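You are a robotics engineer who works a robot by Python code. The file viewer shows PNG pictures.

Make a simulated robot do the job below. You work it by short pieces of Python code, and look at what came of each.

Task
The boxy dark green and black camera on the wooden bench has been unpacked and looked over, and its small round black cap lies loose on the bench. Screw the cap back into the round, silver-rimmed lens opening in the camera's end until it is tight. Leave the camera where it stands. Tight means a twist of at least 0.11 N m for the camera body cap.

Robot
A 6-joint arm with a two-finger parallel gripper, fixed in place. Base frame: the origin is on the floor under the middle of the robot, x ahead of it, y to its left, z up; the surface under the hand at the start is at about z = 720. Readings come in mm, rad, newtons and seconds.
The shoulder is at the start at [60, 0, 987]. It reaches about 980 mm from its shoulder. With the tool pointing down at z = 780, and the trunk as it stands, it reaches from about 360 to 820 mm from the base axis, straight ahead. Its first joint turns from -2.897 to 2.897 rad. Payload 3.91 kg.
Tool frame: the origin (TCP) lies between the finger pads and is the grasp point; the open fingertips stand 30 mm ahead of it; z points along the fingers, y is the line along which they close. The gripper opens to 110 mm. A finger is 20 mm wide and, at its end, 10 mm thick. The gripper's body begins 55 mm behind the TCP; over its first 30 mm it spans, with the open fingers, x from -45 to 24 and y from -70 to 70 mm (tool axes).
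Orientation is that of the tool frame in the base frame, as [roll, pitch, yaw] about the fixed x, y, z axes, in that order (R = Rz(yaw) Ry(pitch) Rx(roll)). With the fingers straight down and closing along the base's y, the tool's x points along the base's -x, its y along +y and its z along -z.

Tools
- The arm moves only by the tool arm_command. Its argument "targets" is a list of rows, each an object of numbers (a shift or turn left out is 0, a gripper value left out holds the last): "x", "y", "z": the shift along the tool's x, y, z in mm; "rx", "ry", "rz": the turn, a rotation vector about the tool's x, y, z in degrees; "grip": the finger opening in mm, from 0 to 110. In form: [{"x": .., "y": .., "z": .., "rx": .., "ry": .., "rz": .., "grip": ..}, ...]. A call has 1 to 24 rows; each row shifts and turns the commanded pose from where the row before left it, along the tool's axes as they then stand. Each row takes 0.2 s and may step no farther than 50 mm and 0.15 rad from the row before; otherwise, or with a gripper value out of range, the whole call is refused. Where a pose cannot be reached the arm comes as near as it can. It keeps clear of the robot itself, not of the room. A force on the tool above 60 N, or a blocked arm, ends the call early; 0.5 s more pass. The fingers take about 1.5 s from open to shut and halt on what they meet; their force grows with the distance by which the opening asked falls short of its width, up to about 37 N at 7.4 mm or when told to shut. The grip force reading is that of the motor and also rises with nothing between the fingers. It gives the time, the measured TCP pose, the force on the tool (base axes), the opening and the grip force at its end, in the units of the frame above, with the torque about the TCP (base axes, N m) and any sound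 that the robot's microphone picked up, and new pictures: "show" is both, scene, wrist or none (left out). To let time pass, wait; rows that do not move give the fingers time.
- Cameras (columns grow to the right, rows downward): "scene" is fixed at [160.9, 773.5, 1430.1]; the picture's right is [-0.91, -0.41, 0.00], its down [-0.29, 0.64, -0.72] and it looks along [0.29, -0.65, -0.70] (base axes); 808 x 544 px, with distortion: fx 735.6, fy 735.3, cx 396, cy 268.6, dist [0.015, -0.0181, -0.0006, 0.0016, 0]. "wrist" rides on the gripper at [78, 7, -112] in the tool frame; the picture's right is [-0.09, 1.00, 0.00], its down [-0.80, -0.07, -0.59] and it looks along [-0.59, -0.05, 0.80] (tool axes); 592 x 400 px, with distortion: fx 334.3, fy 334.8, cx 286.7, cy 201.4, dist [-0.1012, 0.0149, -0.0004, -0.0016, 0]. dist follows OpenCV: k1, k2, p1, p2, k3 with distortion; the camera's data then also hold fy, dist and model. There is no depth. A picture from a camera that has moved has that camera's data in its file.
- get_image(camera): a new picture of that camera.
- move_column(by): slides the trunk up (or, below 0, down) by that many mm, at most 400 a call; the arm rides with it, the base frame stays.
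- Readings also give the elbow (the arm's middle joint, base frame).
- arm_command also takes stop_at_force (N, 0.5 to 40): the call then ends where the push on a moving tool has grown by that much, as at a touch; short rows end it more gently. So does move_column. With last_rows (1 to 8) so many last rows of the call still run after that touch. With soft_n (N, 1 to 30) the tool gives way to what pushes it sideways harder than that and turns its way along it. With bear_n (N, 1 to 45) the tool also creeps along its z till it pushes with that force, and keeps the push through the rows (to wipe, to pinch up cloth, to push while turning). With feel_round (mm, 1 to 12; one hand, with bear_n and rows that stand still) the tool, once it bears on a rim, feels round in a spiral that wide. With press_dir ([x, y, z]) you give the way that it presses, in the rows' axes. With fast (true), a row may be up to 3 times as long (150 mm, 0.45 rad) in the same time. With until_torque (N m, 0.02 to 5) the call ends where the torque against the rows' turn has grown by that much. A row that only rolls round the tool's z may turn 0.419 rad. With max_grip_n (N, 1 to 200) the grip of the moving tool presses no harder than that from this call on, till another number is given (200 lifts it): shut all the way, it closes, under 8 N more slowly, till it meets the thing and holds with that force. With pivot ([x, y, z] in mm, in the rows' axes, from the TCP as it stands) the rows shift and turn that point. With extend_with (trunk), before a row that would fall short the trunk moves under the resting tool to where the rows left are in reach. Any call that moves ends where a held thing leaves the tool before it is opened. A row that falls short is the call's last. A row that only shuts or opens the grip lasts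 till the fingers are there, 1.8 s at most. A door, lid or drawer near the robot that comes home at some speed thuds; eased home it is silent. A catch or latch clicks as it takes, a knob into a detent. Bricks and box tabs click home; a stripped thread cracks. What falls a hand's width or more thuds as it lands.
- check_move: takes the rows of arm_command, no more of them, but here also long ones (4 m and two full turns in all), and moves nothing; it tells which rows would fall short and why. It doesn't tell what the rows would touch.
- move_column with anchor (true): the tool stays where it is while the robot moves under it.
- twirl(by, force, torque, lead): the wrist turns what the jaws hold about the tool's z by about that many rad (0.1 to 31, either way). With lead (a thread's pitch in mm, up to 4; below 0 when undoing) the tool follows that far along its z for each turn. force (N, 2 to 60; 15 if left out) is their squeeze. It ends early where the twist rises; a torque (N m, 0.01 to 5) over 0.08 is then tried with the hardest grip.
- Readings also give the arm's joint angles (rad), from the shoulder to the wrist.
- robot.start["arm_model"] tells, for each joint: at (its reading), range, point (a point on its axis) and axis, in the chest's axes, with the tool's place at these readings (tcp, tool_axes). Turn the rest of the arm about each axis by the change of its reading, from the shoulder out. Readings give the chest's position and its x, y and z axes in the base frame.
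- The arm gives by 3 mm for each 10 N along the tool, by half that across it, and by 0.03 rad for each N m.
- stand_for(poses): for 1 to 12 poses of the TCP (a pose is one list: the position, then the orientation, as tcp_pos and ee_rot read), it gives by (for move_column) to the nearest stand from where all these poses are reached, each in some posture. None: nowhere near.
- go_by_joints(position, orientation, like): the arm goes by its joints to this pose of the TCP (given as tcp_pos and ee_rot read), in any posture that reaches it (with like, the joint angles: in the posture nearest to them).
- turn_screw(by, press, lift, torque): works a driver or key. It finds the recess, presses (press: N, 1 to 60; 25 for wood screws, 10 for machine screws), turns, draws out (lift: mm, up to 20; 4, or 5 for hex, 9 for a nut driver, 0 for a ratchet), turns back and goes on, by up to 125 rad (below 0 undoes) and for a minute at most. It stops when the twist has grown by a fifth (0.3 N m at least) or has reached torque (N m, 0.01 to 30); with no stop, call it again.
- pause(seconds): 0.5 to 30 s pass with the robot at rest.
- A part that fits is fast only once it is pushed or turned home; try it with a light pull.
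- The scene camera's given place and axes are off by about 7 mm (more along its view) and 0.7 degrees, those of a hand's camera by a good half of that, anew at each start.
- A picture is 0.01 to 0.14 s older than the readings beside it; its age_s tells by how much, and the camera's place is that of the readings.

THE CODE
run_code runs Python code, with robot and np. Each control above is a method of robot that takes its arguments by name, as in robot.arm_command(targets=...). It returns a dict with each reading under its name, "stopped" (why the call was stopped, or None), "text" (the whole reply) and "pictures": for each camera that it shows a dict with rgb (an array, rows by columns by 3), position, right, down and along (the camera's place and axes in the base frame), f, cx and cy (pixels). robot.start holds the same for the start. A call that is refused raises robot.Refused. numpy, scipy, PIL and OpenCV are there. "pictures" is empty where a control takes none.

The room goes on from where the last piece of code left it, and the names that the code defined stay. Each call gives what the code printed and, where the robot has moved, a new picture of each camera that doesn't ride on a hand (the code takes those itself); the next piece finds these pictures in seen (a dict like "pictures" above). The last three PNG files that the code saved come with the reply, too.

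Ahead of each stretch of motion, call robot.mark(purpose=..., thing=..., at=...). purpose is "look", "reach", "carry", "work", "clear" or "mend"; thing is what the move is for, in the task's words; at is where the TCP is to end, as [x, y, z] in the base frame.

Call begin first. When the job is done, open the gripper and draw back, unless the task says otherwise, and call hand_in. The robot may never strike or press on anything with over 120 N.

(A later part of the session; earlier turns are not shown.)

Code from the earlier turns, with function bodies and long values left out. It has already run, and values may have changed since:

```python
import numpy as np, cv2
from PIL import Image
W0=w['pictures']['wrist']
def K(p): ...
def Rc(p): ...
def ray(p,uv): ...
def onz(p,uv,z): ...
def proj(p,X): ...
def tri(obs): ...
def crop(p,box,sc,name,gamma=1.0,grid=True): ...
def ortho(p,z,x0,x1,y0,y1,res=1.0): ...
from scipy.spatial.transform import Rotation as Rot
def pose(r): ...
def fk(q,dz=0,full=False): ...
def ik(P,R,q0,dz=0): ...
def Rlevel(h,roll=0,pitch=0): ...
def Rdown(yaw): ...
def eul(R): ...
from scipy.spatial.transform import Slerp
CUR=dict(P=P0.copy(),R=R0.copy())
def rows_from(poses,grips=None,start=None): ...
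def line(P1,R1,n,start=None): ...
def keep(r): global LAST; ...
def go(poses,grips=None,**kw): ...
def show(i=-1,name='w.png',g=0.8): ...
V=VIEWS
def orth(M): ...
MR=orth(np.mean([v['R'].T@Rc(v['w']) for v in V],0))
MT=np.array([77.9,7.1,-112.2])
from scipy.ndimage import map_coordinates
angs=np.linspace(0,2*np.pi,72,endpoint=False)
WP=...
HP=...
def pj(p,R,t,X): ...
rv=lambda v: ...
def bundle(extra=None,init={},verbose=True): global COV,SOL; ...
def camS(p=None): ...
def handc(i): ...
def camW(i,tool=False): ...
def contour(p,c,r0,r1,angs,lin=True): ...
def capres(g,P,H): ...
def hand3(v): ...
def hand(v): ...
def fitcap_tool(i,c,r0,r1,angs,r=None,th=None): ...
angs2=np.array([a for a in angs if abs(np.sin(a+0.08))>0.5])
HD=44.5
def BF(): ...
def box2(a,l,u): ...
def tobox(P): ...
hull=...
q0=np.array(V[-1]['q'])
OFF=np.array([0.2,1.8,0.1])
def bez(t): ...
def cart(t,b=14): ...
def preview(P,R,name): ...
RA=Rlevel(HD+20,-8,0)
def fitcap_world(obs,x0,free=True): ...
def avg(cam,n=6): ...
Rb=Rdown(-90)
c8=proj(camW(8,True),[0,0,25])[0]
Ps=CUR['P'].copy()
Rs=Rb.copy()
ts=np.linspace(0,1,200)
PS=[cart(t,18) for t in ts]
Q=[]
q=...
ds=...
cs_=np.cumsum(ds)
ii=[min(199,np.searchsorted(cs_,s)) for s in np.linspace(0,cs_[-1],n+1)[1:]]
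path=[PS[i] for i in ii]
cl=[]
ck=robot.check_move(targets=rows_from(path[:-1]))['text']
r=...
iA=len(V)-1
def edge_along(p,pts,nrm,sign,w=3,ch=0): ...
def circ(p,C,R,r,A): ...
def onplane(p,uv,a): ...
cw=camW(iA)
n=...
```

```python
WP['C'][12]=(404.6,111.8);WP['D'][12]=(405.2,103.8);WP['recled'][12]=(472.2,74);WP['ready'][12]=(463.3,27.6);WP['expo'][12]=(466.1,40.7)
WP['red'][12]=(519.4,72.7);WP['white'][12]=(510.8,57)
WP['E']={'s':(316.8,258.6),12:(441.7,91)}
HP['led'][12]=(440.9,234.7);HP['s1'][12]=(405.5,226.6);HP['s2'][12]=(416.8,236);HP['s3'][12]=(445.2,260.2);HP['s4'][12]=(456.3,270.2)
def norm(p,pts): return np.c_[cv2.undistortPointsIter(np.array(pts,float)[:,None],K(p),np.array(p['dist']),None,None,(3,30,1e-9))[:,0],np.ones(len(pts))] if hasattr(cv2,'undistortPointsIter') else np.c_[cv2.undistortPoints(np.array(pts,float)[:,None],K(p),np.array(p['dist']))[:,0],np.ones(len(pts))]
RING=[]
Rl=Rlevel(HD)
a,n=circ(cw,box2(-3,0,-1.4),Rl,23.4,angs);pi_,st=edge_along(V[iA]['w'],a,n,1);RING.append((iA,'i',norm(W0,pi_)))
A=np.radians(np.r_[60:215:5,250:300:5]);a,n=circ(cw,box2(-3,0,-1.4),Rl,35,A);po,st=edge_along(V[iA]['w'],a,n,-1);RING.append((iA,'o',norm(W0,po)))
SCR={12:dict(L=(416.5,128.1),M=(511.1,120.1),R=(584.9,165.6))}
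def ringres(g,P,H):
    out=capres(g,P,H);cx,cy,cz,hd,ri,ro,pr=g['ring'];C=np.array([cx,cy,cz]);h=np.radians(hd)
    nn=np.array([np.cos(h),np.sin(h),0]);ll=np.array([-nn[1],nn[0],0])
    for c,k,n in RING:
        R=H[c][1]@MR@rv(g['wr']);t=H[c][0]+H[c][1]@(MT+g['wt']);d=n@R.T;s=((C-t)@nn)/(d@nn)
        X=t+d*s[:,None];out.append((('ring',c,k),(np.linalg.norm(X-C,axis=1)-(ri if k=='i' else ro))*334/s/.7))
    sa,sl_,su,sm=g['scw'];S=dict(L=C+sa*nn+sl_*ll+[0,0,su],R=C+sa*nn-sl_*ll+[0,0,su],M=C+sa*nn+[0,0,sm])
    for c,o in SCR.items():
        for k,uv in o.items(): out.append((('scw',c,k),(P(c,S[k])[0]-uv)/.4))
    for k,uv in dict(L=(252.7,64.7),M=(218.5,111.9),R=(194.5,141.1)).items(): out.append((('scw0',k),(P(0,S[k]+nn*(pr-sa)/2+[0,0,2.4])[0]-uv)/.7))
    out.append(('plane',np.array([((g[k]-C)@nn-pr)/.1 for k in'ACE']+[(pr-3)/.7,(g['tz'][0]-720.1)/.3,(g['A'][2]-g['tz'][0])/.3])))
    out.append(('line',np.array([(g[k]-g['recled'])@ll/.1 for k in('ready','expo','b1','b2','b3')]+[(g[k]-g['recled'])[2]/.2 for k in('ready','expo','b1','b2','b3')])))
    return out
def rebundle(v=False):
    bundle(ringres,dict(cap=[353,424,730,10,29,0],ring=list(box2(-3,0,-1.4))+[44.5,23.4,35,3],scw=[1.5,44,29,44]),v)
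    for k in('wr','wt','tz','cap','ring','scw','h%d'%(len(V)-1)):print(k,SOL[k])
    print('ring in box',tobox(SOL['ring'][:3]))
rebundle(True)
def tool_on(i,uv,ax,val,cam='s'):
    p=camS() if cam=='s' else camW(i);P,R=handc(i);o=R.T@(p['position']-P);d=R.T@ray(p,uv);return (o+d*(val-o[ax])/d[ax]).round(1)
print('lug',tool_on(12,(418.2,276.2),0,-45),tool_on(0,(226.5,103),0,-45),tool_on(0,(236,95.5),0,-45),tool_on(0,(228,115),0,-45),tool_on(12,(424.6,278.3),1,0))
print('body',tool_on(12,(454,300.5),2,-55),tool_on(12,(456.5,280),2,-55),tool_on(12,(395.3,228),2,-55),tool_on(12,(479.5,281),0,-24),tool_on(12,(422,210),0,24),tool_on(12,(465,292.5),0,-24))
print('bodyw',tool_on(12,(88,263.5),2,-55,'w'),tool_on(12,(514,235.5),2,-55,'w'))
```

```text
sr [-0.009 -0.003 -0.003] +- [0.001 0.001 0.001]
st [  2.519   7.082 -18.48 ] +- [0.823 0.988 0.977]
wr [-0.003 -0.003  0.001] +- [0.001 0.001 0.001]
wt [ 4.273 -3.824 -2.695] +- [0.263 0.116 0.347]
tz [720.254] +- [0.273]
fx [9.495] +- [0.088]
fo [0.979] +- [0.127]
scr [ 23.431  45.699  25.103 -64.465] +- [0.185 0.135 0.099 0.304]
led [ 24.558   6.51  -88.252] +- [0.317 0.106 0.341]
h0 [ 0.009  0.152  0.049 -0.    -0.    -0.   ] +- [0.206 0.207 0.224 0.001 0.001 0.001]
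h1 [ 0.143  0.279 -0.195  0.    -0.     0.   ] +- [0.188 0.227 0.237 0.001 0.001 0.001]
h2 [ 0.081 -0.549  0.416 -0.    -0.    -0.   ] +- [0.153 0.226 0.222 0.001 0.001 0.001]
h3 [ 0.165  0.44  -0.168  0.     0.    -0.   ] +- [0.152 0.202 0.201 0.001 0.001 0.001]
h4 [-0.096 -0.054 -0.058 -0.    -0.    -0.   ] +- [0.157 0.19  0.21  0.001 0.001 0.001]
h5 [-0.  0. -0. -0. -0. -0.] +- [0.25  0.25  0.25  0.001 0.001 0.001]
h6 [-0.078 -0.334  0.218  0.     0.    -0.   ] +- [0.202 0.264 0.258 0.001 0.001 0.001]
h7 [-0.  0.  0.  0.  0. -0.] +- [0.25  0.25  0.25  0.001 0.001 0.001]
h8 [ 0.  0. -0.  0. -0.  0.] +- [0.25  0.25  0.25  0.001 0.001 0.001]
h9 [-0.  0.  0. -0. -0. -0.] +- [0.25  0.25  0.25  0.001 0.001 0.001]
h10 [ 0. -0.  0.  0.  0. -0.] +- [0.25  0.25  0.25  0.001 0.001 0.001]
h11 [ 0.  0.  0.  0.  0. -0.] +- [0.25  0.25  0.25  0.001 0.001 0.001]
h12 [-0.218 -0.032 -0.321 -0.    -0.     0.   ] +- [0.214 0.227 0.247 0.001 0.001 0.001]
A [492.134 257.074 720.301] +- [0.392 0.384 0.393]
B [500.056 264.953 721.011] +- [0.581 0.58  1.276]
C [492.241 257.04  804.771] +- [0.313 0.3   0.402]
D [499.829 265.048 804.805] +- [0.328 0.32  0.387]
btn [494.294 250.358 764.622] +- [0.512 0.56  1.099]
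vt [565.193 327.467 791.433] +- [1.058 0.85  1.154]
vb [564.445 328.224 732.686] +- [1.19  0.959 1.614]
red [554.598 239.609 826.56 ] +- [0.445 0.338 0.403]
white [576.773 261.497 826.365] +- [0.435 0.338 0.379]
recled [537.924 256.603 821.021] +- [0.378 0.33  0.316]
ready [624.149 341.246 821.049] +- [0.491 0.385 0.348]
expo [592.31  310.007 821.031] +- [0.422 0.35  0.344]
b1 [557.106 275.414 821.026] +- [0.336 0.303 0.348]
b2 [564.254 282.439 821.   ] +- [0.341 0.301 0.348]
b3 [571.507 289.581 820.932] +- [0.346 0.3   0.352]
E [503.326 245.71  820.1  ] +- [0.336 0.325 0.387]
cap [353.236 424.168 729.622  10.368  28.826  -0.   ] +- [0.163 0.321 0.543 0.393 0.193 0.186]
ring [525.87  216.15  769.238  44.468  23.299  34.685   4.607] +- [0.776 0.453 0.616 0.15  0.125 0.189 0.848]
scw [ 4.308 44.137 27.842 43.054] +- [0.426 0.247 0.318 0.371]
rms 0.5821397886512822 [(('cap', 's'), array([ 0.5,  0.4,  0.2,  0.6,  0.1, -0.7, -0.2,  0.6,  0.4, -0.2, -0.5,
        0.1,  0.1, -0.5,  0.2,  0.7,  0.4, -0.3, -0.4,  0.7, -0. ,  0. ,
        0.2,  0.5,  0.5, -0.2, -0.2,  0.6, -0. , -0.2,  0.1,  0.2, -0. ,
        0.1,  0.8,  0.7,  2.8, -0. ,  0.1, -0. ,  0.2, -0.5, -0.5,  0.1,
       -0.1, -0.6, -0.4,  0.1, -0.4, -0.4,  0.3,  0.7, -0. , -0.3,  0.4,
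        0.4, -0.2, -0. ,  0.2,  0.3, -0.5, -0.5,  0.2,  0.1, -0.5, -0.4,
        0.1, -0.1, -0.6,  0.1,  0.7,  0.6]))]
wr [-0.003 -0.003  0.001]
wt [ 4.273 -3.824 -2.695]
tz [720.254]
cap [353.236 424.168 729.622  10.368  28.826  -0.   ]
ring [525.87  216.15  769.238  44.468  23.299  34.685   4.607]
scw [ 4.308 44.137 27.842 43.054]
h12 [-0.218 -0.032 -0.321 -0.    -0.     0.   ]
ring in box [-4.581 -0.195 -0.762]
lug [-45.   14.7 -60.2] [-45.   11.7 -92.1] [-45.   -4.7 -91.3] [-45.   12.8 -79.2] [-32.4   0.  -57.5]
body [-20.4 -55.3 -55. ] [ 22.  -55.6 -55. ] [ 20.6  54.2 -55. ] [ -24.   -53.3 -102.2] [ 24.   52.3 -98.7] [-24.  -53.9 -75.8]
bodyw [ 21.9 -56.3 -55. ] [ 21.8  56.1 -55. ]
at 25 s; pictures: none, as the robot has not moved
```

```python
L=SOL['ring'][:3].copy();HD=SOL['ring'][3]   # box frame origin is now the ring face centre
hull=np.array([[x,y,z] for x in(-24,24) for y in(-56,56) for z in(-55,-102)]+[[-45,y,z] for y in(-15,15) for z in(-57,-93)]+[[x,y,30] for x in(-10,10) for y in(-39,39)]+[[29*np.cos(a),29*np.sin(a),31.5] for a in angs[::6]],float)
def Rw(roll,pitch=0.7): return Rlevel(HD,roll,pitch)
CUR['P'],CUR['R']=handc(iA)
Ps=CUR['P'].copy();Pe=box2(-42,0,1.0);Re=Rw(-21)
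c1=box2(-80,45,14);c2=box2(-70,0,3)
sl=Slerp([0,1],Rot.from_matrix([CUR['R'],Re]))
pp=[((1-t)**3*Ps+3*(1-t)**2*t*c1+3*(1-t)*t*t*c2+t**3*Pe,sl(1-(1-t)**1.5).as_matrix()) for t in 1-np.linspace(1,0,12)[1:]**1.2]
for P,R in pp:
    h=P+hull@R.T;print(tobox(P).round(1),'table',round(h[:,2].min()-720.2,1),'ring',round(-tobox(h)[:,0].max(),1))
ck=robot.check_move(targets=rows_from(pp))['text'];print(ck)
if ck.startswith('every'):
    robot.mark(purpose='carry',thing='small round black cap',at=box2(-31,0,0).round().tolist())
    go(pp);print(tobox(hand(V[-1])[0]))
    V[-1]['w']['rgb']=avg('wrist',4)['rgb'].round().astype(np.uint8);V[-1]['s']['rgb']=avg('scene',4)['rgb'].round().astype(np.uint8)
    crop(V[-1]['w'],(160,0,440,250),5,'a.png',0.55)
    crop(V[-1]['s'],(280,180,470,340),7,'b.png',0.6)
```

```text
[-73.3  73.4  21.3] table 28.4 ring 32.3
[-74.2  60.1  17.9] table 24.3 ring 34.8
[-73.9  47.6  14.7] table 20.4 ring 36.0
[-72.4  36.2  11.8] table 16.8 ring 36.1
[-69.9  26.1   9.2] table 13.6 ring 34.9
[-66.4  17.5   6.9] table 10.7 ring 32.3
[-62.2  10.7   4.9] table 8.3 ring 28.8
[-57.3   5.5   3.4] table 6.3 ring 24.6
[-52.    2.2   2.2] table 4.9 ring 19.8
[-46.6   0.4   1.4] table 3.9 ring 14.6
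[-42.   0.   1.] table 3.4 ring 10.2
every row is in reach
time: 27.5
tcp_pos: [497.2, 187.4, 768.8]
ee_rot: [1.605, -1.206, 2.316]
wrist_force: [-0.7, 0.1, 0.0]
wrist_torque: [-0.02, 0.03, 0.01]
width: 56.9
gripper_force: 13.3
joint angles: [-0.148, 1.1, 0.0, 2.358, 2.494, 1.815, -0.553]
elbow: [427.3, 53.6, 1134.7]
joints allow a turn about the tool's z of: [3.491, -2.443]
trunk travel left (down, up): [-412.0, 198.0]
chest position: [0.3, 2.0, 987.2]
chest axes: [[1.0, 0.0, -0.0002], [0.0, 1.0, -0.0001], [0.0002, 0.0001, 1.0]]
err [ 1.303  0.672 -1.438] [0.079 0.076 0.058]
[-40.472  -1.134   0.08 ]
at 28 s; pictures: scene, a.png, b.png
```

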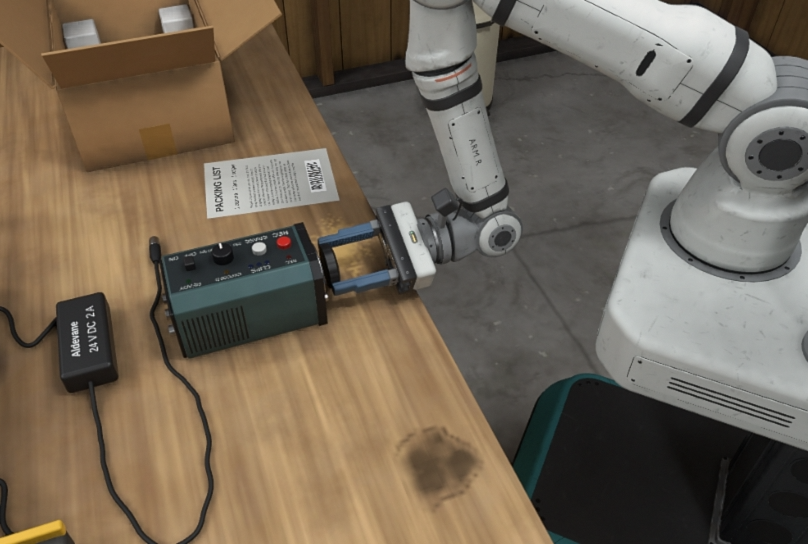

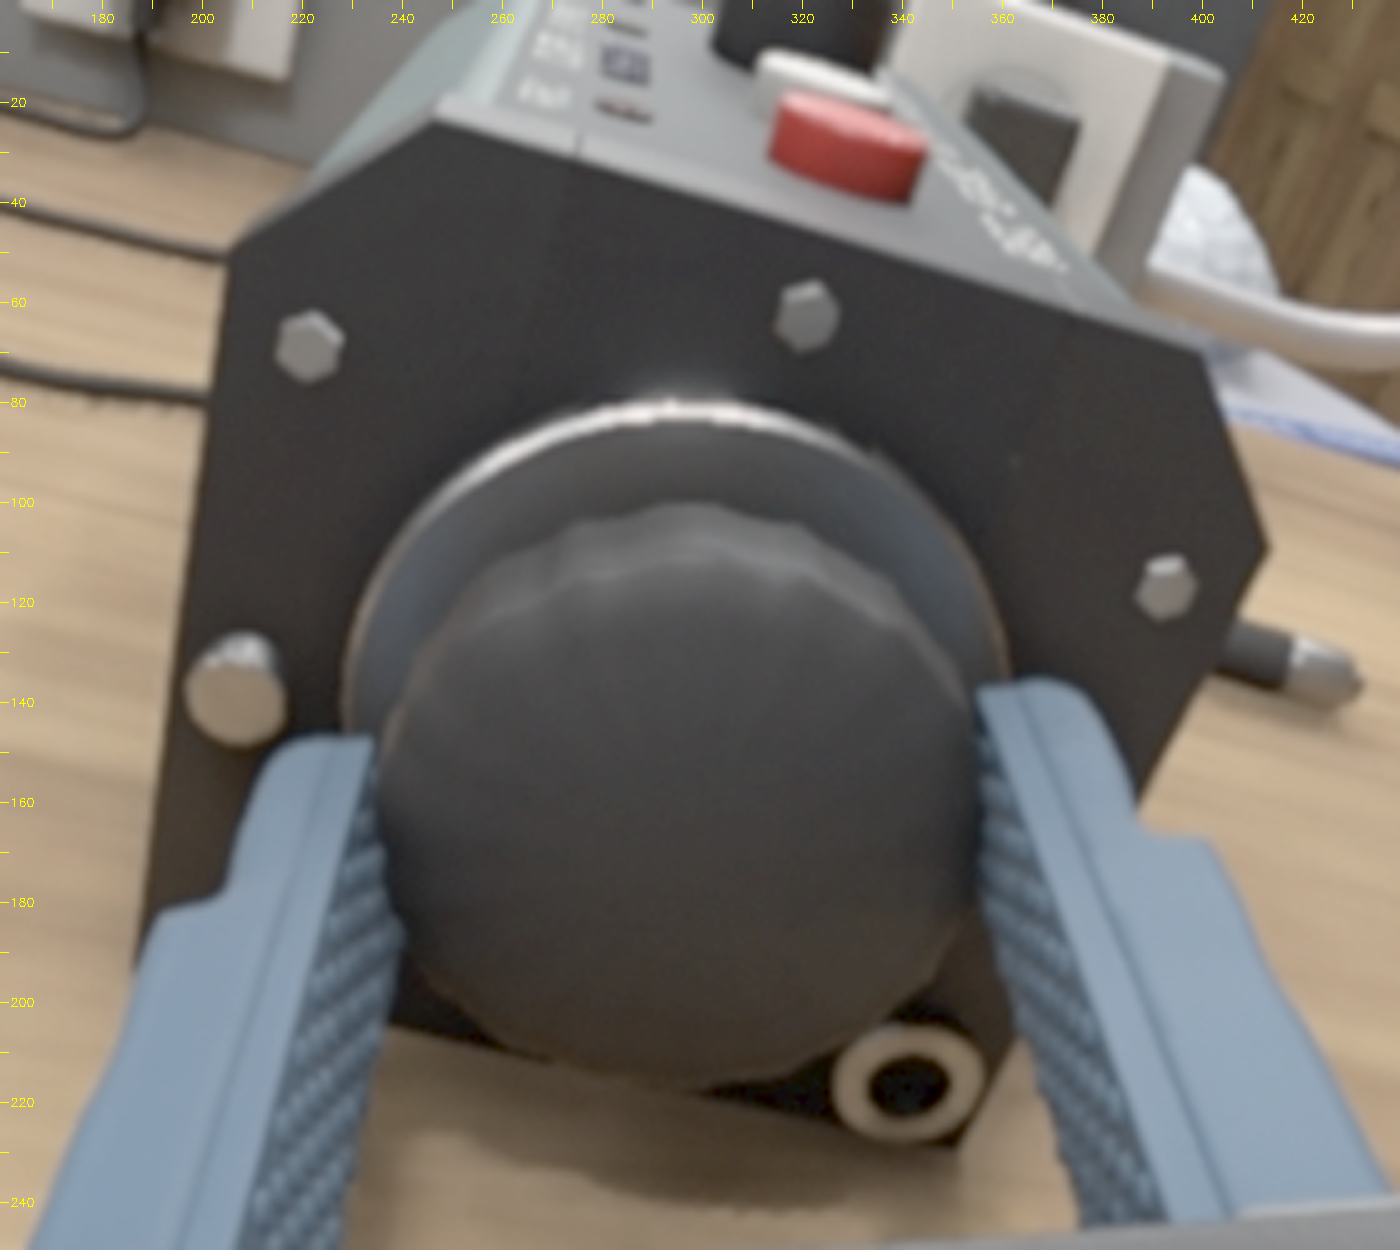

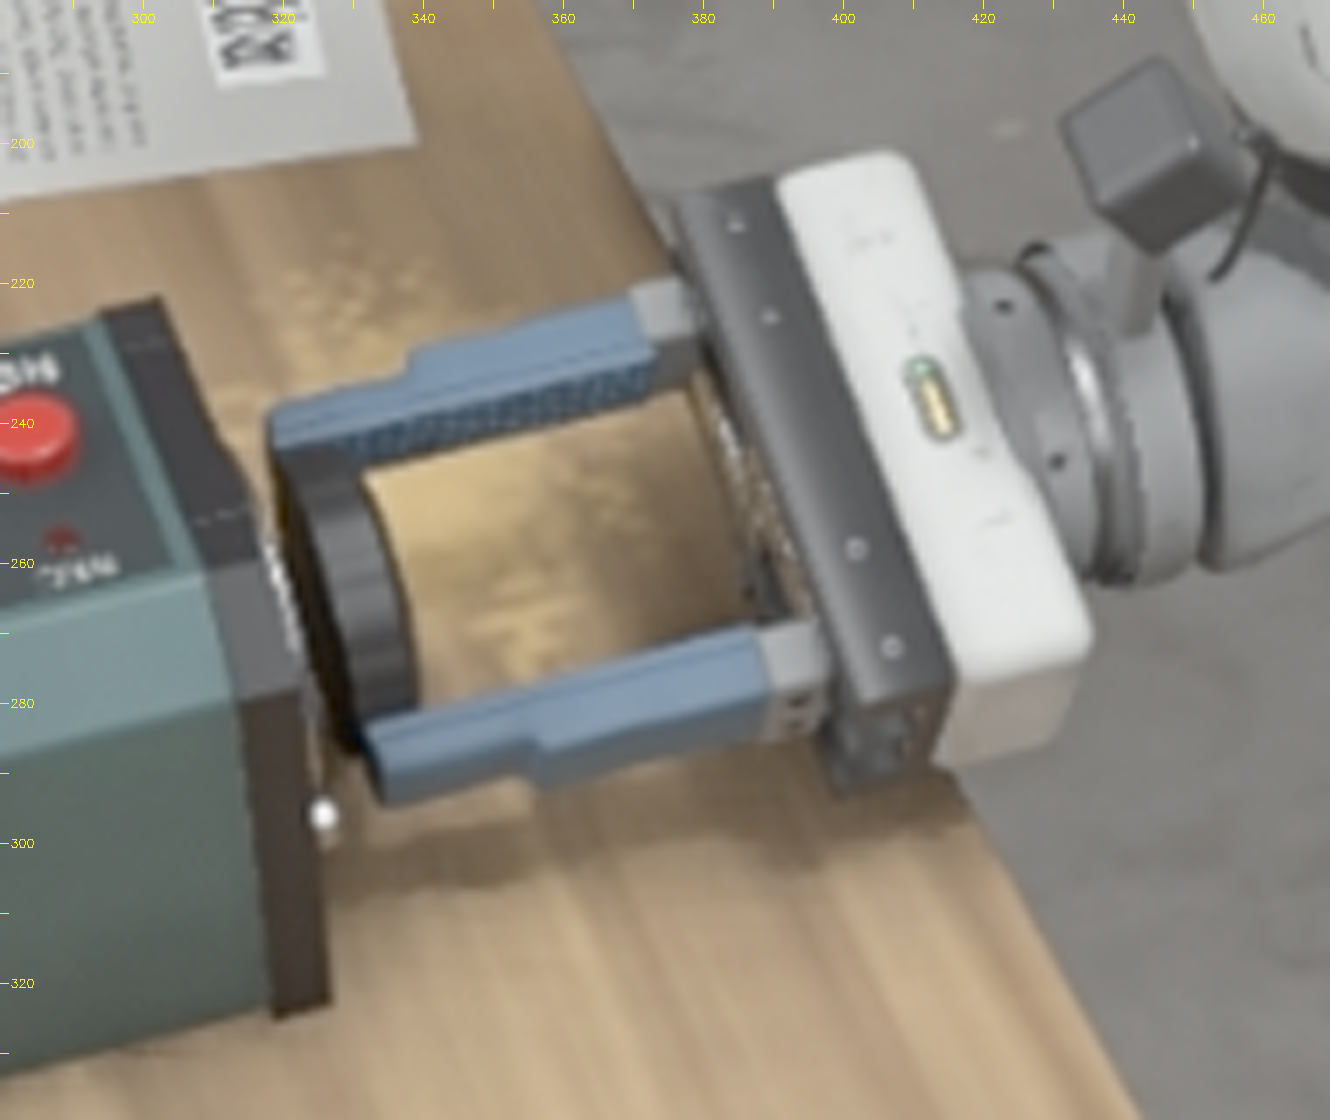

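```python
SCR[13]=dict(L=(221.3,69.5),M=(320.7,63.5),R=(392.3,117.9))
WP['C'][13]=(205.3,49.3);WP['E'][13]=(246.9,23.3);WP['recled'][13]=(284.2,21.5)
HP['led'][13]=(411.5,232.4);HP['s1'][13]=(384.6,211.5);HP['s2'][13]=(389.5,224.6);HP['s3'][13]=(401.8,257.8);HP['s4'][13]=(406.9,271.8)
cw=camW(13);Rl=Rlevel(HD)
A=np.radians(np.r_[-110:-72:5,25:55:5]);a,n=circ(cw,L,Rl,34.7,A);po,st=edge_along(V[13]['w'],a,n,-1,4);RING.append((13,'o',norm(W0,po)))
A=np.radians(np.r_[-50:0:5]);a,n=circ(cw,L,Rl,34.7,A);po2,st=edge_along(V[13]['w'],a,n,1,4)
print('ring top inner edge radii',[np.linalg.norm(tobox(onplane(cw,u,0))).round(1) for u in po2])
_rr=ringres
def ringres(g,P,H):
    out=_rr(g,P,H);C=g['ring'][:3];h=np.radians(g['ring'][3]);ll=np.array([-np.sin(h),np.cos(h),0])
    for k,uv in dict(E=(399.7,70.3),C=(413.7,109.1),A=(351.3,228.9)).items():
        X=g[k]-2*((g[k]-C)@ll)*ll;out.append((('mir',k),(P(13,X)[0]-uv)/.6))
    return out
rebundle()
P,R=handc(13);print('tcp in box',tobox(P))
# overlay
def overlay(i,capc,name,tilt=(0,0),box=(160,0,440,250),sc=5,cam='w',g=.55):
    p=camW(i) if cam=='w' else camS(V[i]['s']);P,R=handc(i)
    im=crop(p,box,sc,name,g);A=np.linspace(0,2*np.pi,60)
    def dr(pts,col):
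        for u in pts: cv2.circle(im,tuple(((u-box[:2]+.5)*sc).round().astype(int).tolist()),1,col,-1)
    Rl=Rlevel(SOL['ring'][3]);C=SOL['ring'][:3]
    dr(circ(p,C,Rl,SOL['ring'][5],A)[0],(255,0,0));dr(circ(p,C+Rl[:,2]*SOL['ring'][6],Rl,SOL['ring'][5],A)[0],(255,150,0))
    if capc is not None:
        Rt=R@rv(np.radians([tilt[0],tilt[1],0]))
        for dz in(-5.1,5.1): dr(circ(p,P+R@(np.array(capc)+[0,0,5.1])+Rt[:,2]*dz,Rt,28.8,A)[0],(0,255,0) if dz<0 else (0,200,255))
    Image.fromarray(im).save(name)
print([fitcap_tool(i,c8,54,66,angs2) for i in(10,11,12)])
overlay(13,[0.5,0,20.9],'a.png');overlay(13,[0.5,0,20.9],'b.png',box=(295,220,375,310),sc=12,cam='s');overlay(12,[0.5,0,20.9],'c.png',box=(210,85,380,230),sc=7)
```

```text
ring top inner edge radii [np.float64(33.6), np.float64(33.6), np.float64(33.7), np.float64(33.9), np.float64(33.9), np.float64(34.1), np.float64(34.0), np.float64(34.3), np.float64(34.4), np.float64(34.4)]
wr [-0.004 -0.002  0.001]
wt [ 4.565 -3.884 -2.929]
tz [720.42]
cap [353.217 424.239 729.896  10.441  28.828  -0.001]
ring [525.766 215.771 769.866  44.597  23.283  34.764   5.23 ]
scw [ 4.515 44.029 27.772 42.926]
h13 [-0.633  0.028 -0.375 -0.     0.    -0.   ]
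ring in box [-0.34  -0.198  0.628]
tcp in box [-40.904  -0.671  -0.295]
[(array([ 1.179,  0.016, 18.623]), np.float64(2.028769315419255)), (array([ 1.1  , -0.008, 18.731]), np.float64(1.8506572907509715)), (array([ 0.9  , -0.095, 18.956]), np.float64(1.3874106716887062))]
at 28 s; pictures: a.png, b.png, c.png
```

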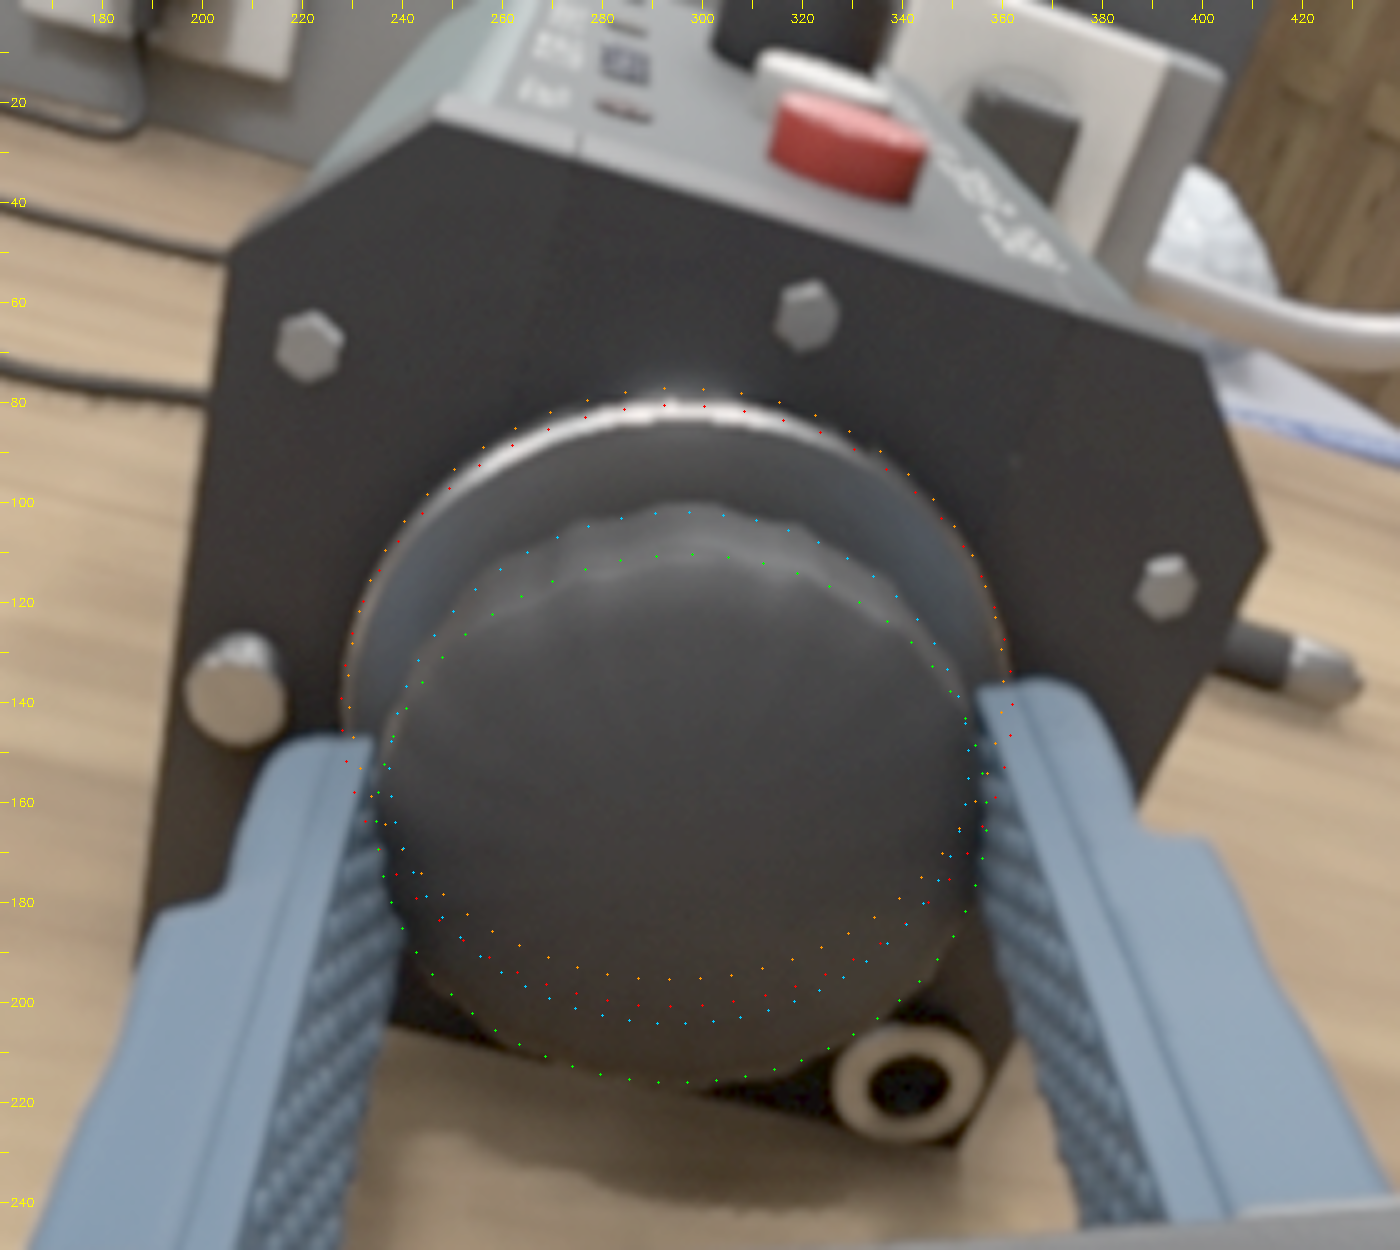

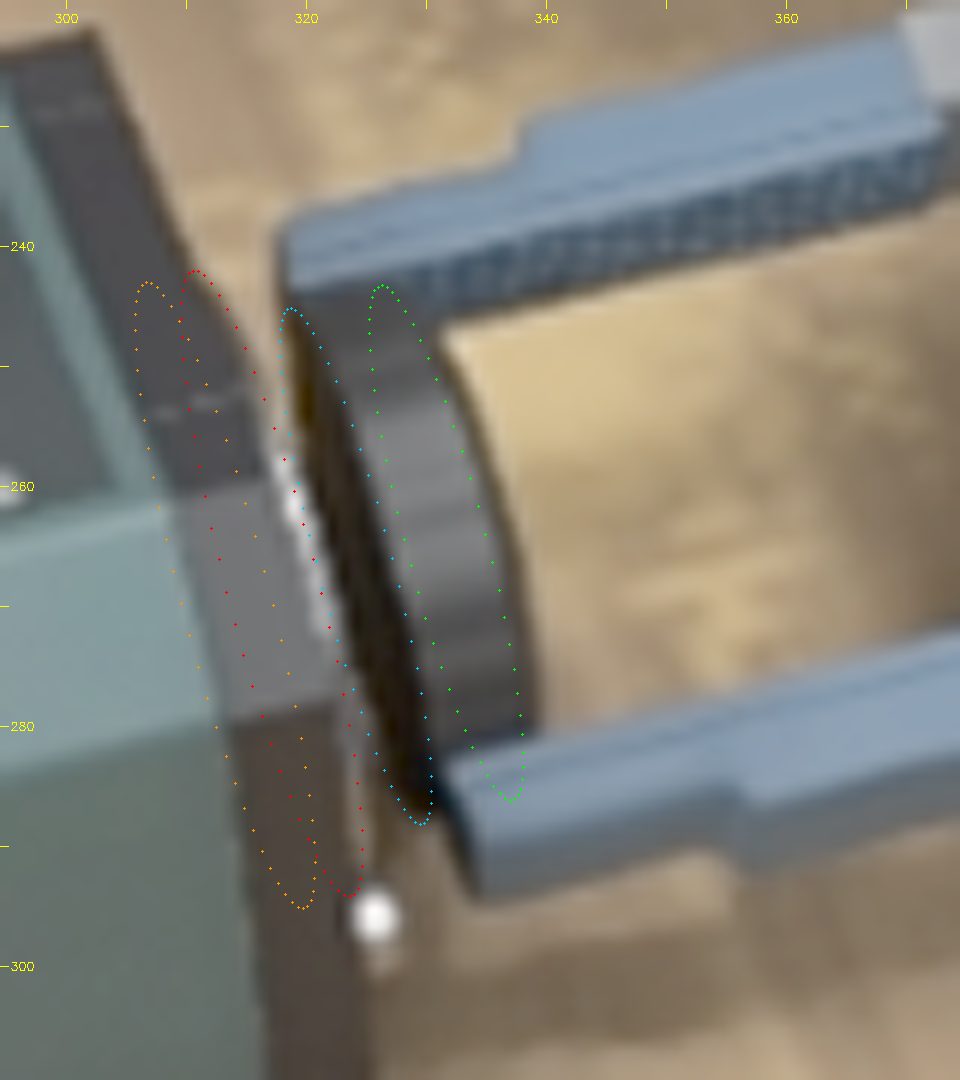

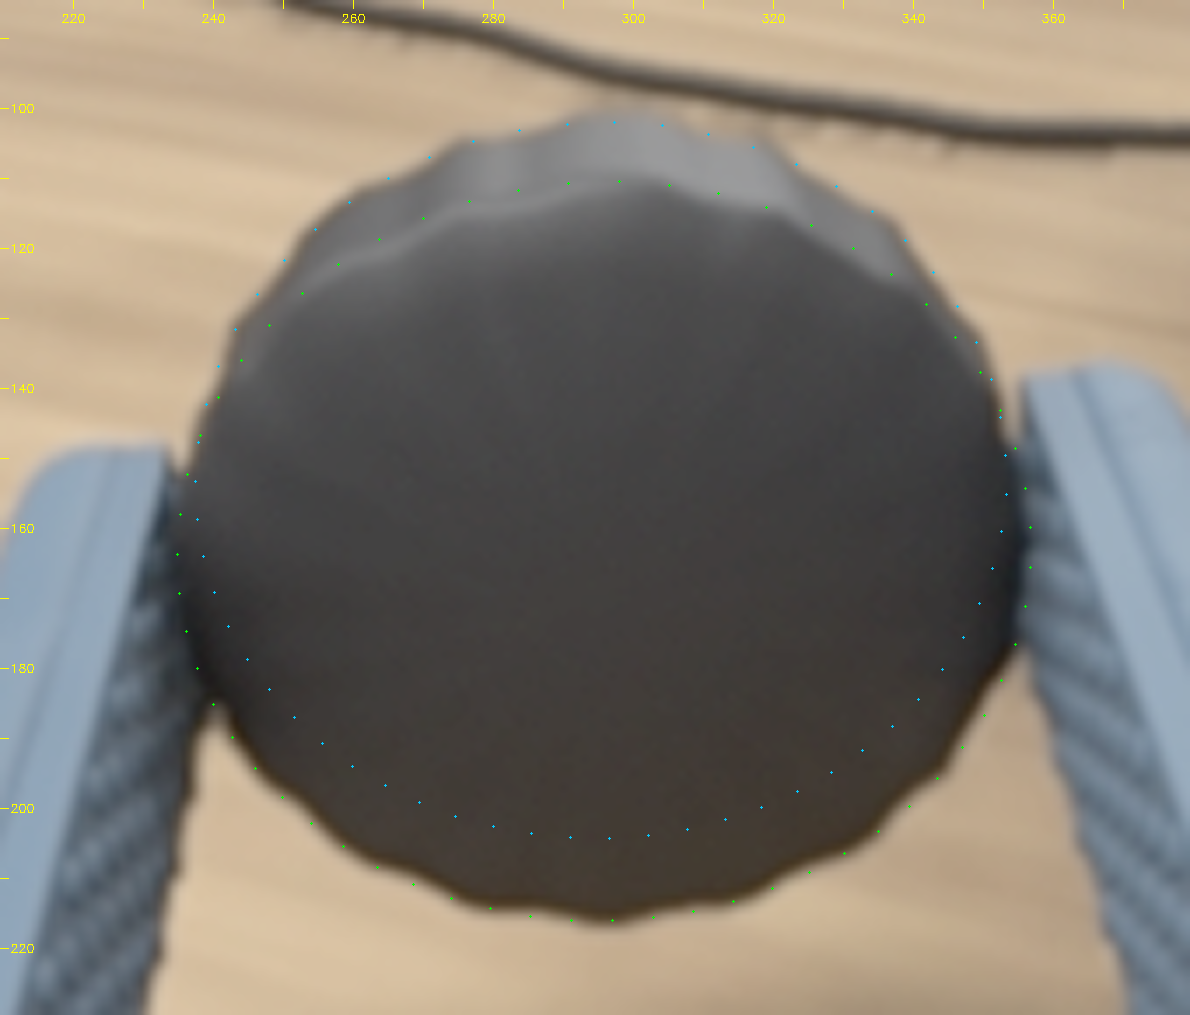

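```python
CUR['P'],CUR['R']=handc(13)
robot.mark(purpose='carry',thing='small round black cap',at=box2(-31,0,0).round().tolist())
pp=[(box2(a,-0.4,0.1),Rw(-21)) for a in [-38.5,-36.5,-35,-34]+list(np.arange(-33.3,-28.4,.6))]
go(pp,stop_at_force=2)
def fb(r): return (np.array(r.get('mean force',r['wrist_force']))@BF()).round(2),(np.array(r['wrist_torque'])@BF()).round(3)
print(tobox(hand(V[-1])[0]),fb(LAST))
overlay(-1,[0.5,0,20.9],'a.png');overlay(-1,[0.5,0,20.9],'b.png',box=(295,220,375,310),sc=12,cam='s')
```

```text
time: 29.4
tcp_pos: [502.2, 192.4, 770.3]
ee_rot: [1.605, -1.208, 2.311]
wrist_force: [-1.2, 0.9, -4.1]
wrist_torque: [0.01, 0.02, -0.07]
width: 56.9
gripper_force: 12.9
joint angles: [-0.166, 1.093, 0.0, 2.347, 2.515, 1.803, -0.538]
elbow: [430.5, 60.8, 1137.7]
joints allow a turn about the tool's z of: [3.491, -2.443]
trunk travel left (down, up): [-412.0, 198.0]
chest position: [0.4, 2.0, 987.1]
chest axes: [[1.0, 0.0, -0.0003], [0.0, 1.0, -0.0001], [0.0003, 0.0001, 1.0]]
stopped in row 7: the force on the tool changed by as much as was asked; the commanded pose now lies on the row's line, as far along as the tool got
err [-3.611 -3.5    0.962] [ 0.164  0.154 -0.228]
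[-33.197  -0.288   1.324] (array([-0.23,  1.48, -4.1 ]), array([ 0.021,  0.007, -0.07 ]))
at 29 s; pictures: scene, a.png, b.png
```

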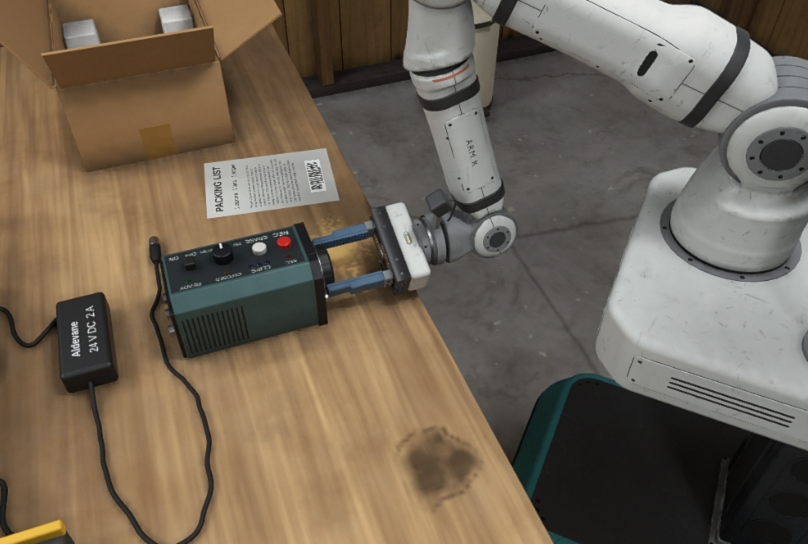

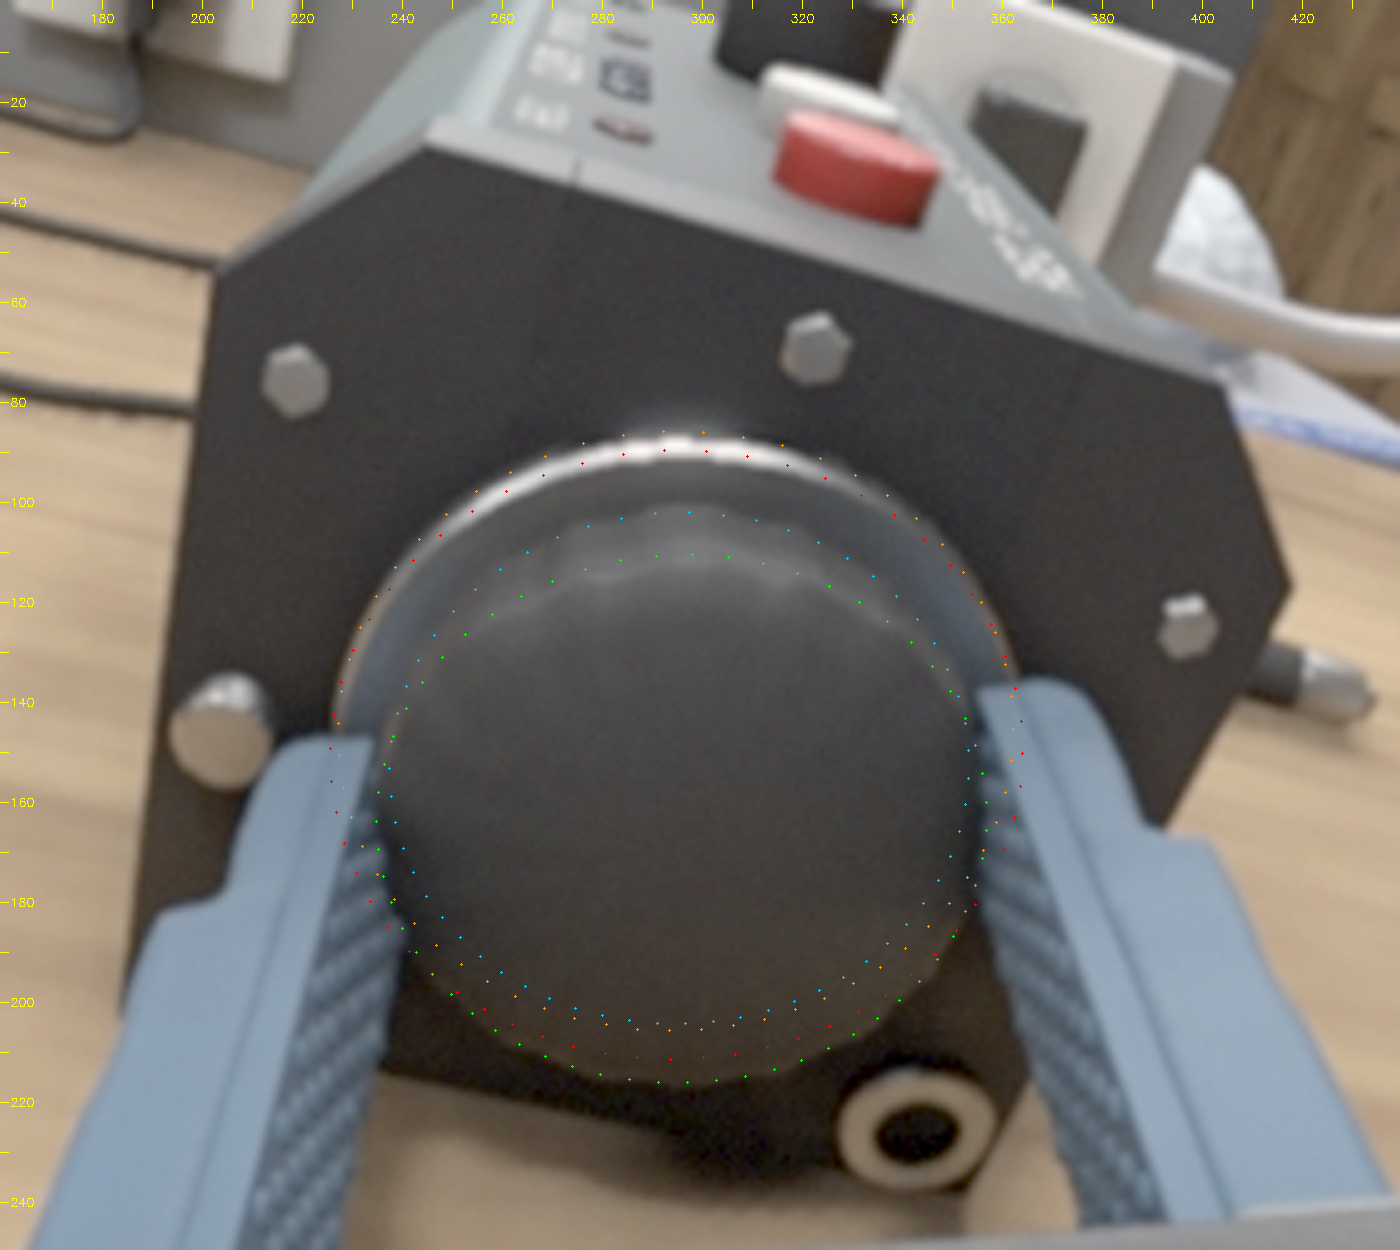

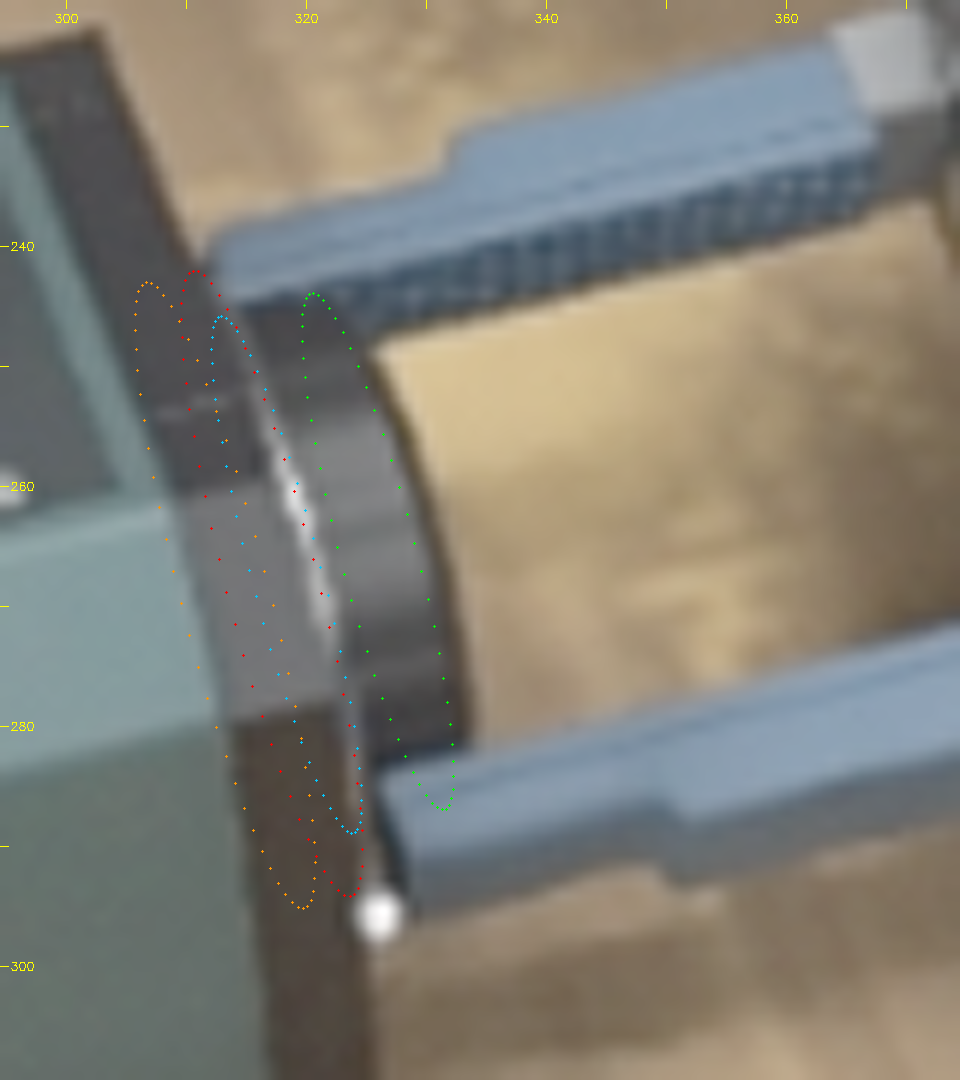

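```python
r=robot.pause(seconds=0.5);print(r['text']);F,T=fb(r);print(F,T)
P,R=hand(V[-1]);CUR['P'],CUR['R']=P,R
def rollof(R):
    M=Rlevel(HD).T@R;z=R[:,2]@BF();return np.round([np.degrees(np.arctan2(M[1,0],M[0,0])),np.degrees(-z[2]),np.degrees(z[1])],2)
print('roll,pitch,yaw',rollof(R))
d=BF()@np.array([0.6,np.clip(F[1]*.15,-.4,.4),np.clip(F[2]*.15,-.7,.7)])
robot.mark(purpose='work',thing='small round black cap',at=(P+d).round().tolist())
n=10
pp=[(P+d*min(1,(k+1)/2),R@rv([0,0,np.radians(43)*(k+1)/n])) for k in range(n)]
go(pp,until_torque=0.13)
print(tobox(hand(V[-1])[0]),rollof(hand(V[-1])[1]),fb(LAST))
overlay(-1,[0.5,0,20.9],'a.png');crop(V[-1]['s'],(280,180,470,340),7,'b.png',0.6);
```

```text
time: 29.9
tcp_pos: [502.2, 192.4, 770.3]
ee_rot: [1.608, -1.207, 2.308]
wrist_force: [-1.2, 0.9, -3.8]
mean force: [-0.98, -0.04, -3.95]
wrist_torque: [-0.02, -0.02, -0.14]
width: 56.9
gripper_force: 12.8
joint angles: [-0.166, 1.093, 0.0, 2.347, 2.515, 1.803, -0.538]
elbow: [430.2, 60.5, 1137.8]
trunk travel left (down, up): [-412.0, 198.0]
chest position: [0.4, 2.0, 987.2]
chest axes: [[1.0, 0.0, -0.0003], [0.0, 1.0, -0.0001], [0.0003, 0.0001, 1.0]]
[-0.73  0.66 -3.95] [-0.028 -0.    -0.14 ]
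roll,pitch,yaw [-20.87   0.73  -0.17]
time: 32.2
tcp_pos: [502.3, 192.6, 770.1]
ee_rot: [-1.591, -1.195, -0.777]
wrist_force: [-0.3, 0.0, -0.2]
wrist_torque: [-0.04, -0.03, -0.01]
width: 56.9
gripper_force: 13.5
joint angles: [-0.162, 1.098, 0.0, 2.342, 2.505, 1.806, 0.201]
elbow: [427.9, 60.4, 1137.9]
joints allow a turn about the tool's z of: [2.793, -3.142]
trunk travel left (down, up): [-412.0, 198.0]
chest position: [0.1, 2.0, 987.2]
chest axes: [[1.0, 0.0, 0.0], [0.0, 1.0, -0.0002], [0.0, 0.0002, 1.0]]
err [-0.44 -0.58  0.13] [-0.221 -0.638  0.108]
[-33.042  -0.169   0.436] [21.53  0.41  0.09] (array([-0.21,  0.21, -0.2 ]), array([-0.05 ,  0.007, -0.01 ]))
at 32 s; pictures: scene, a.png, b.png
```

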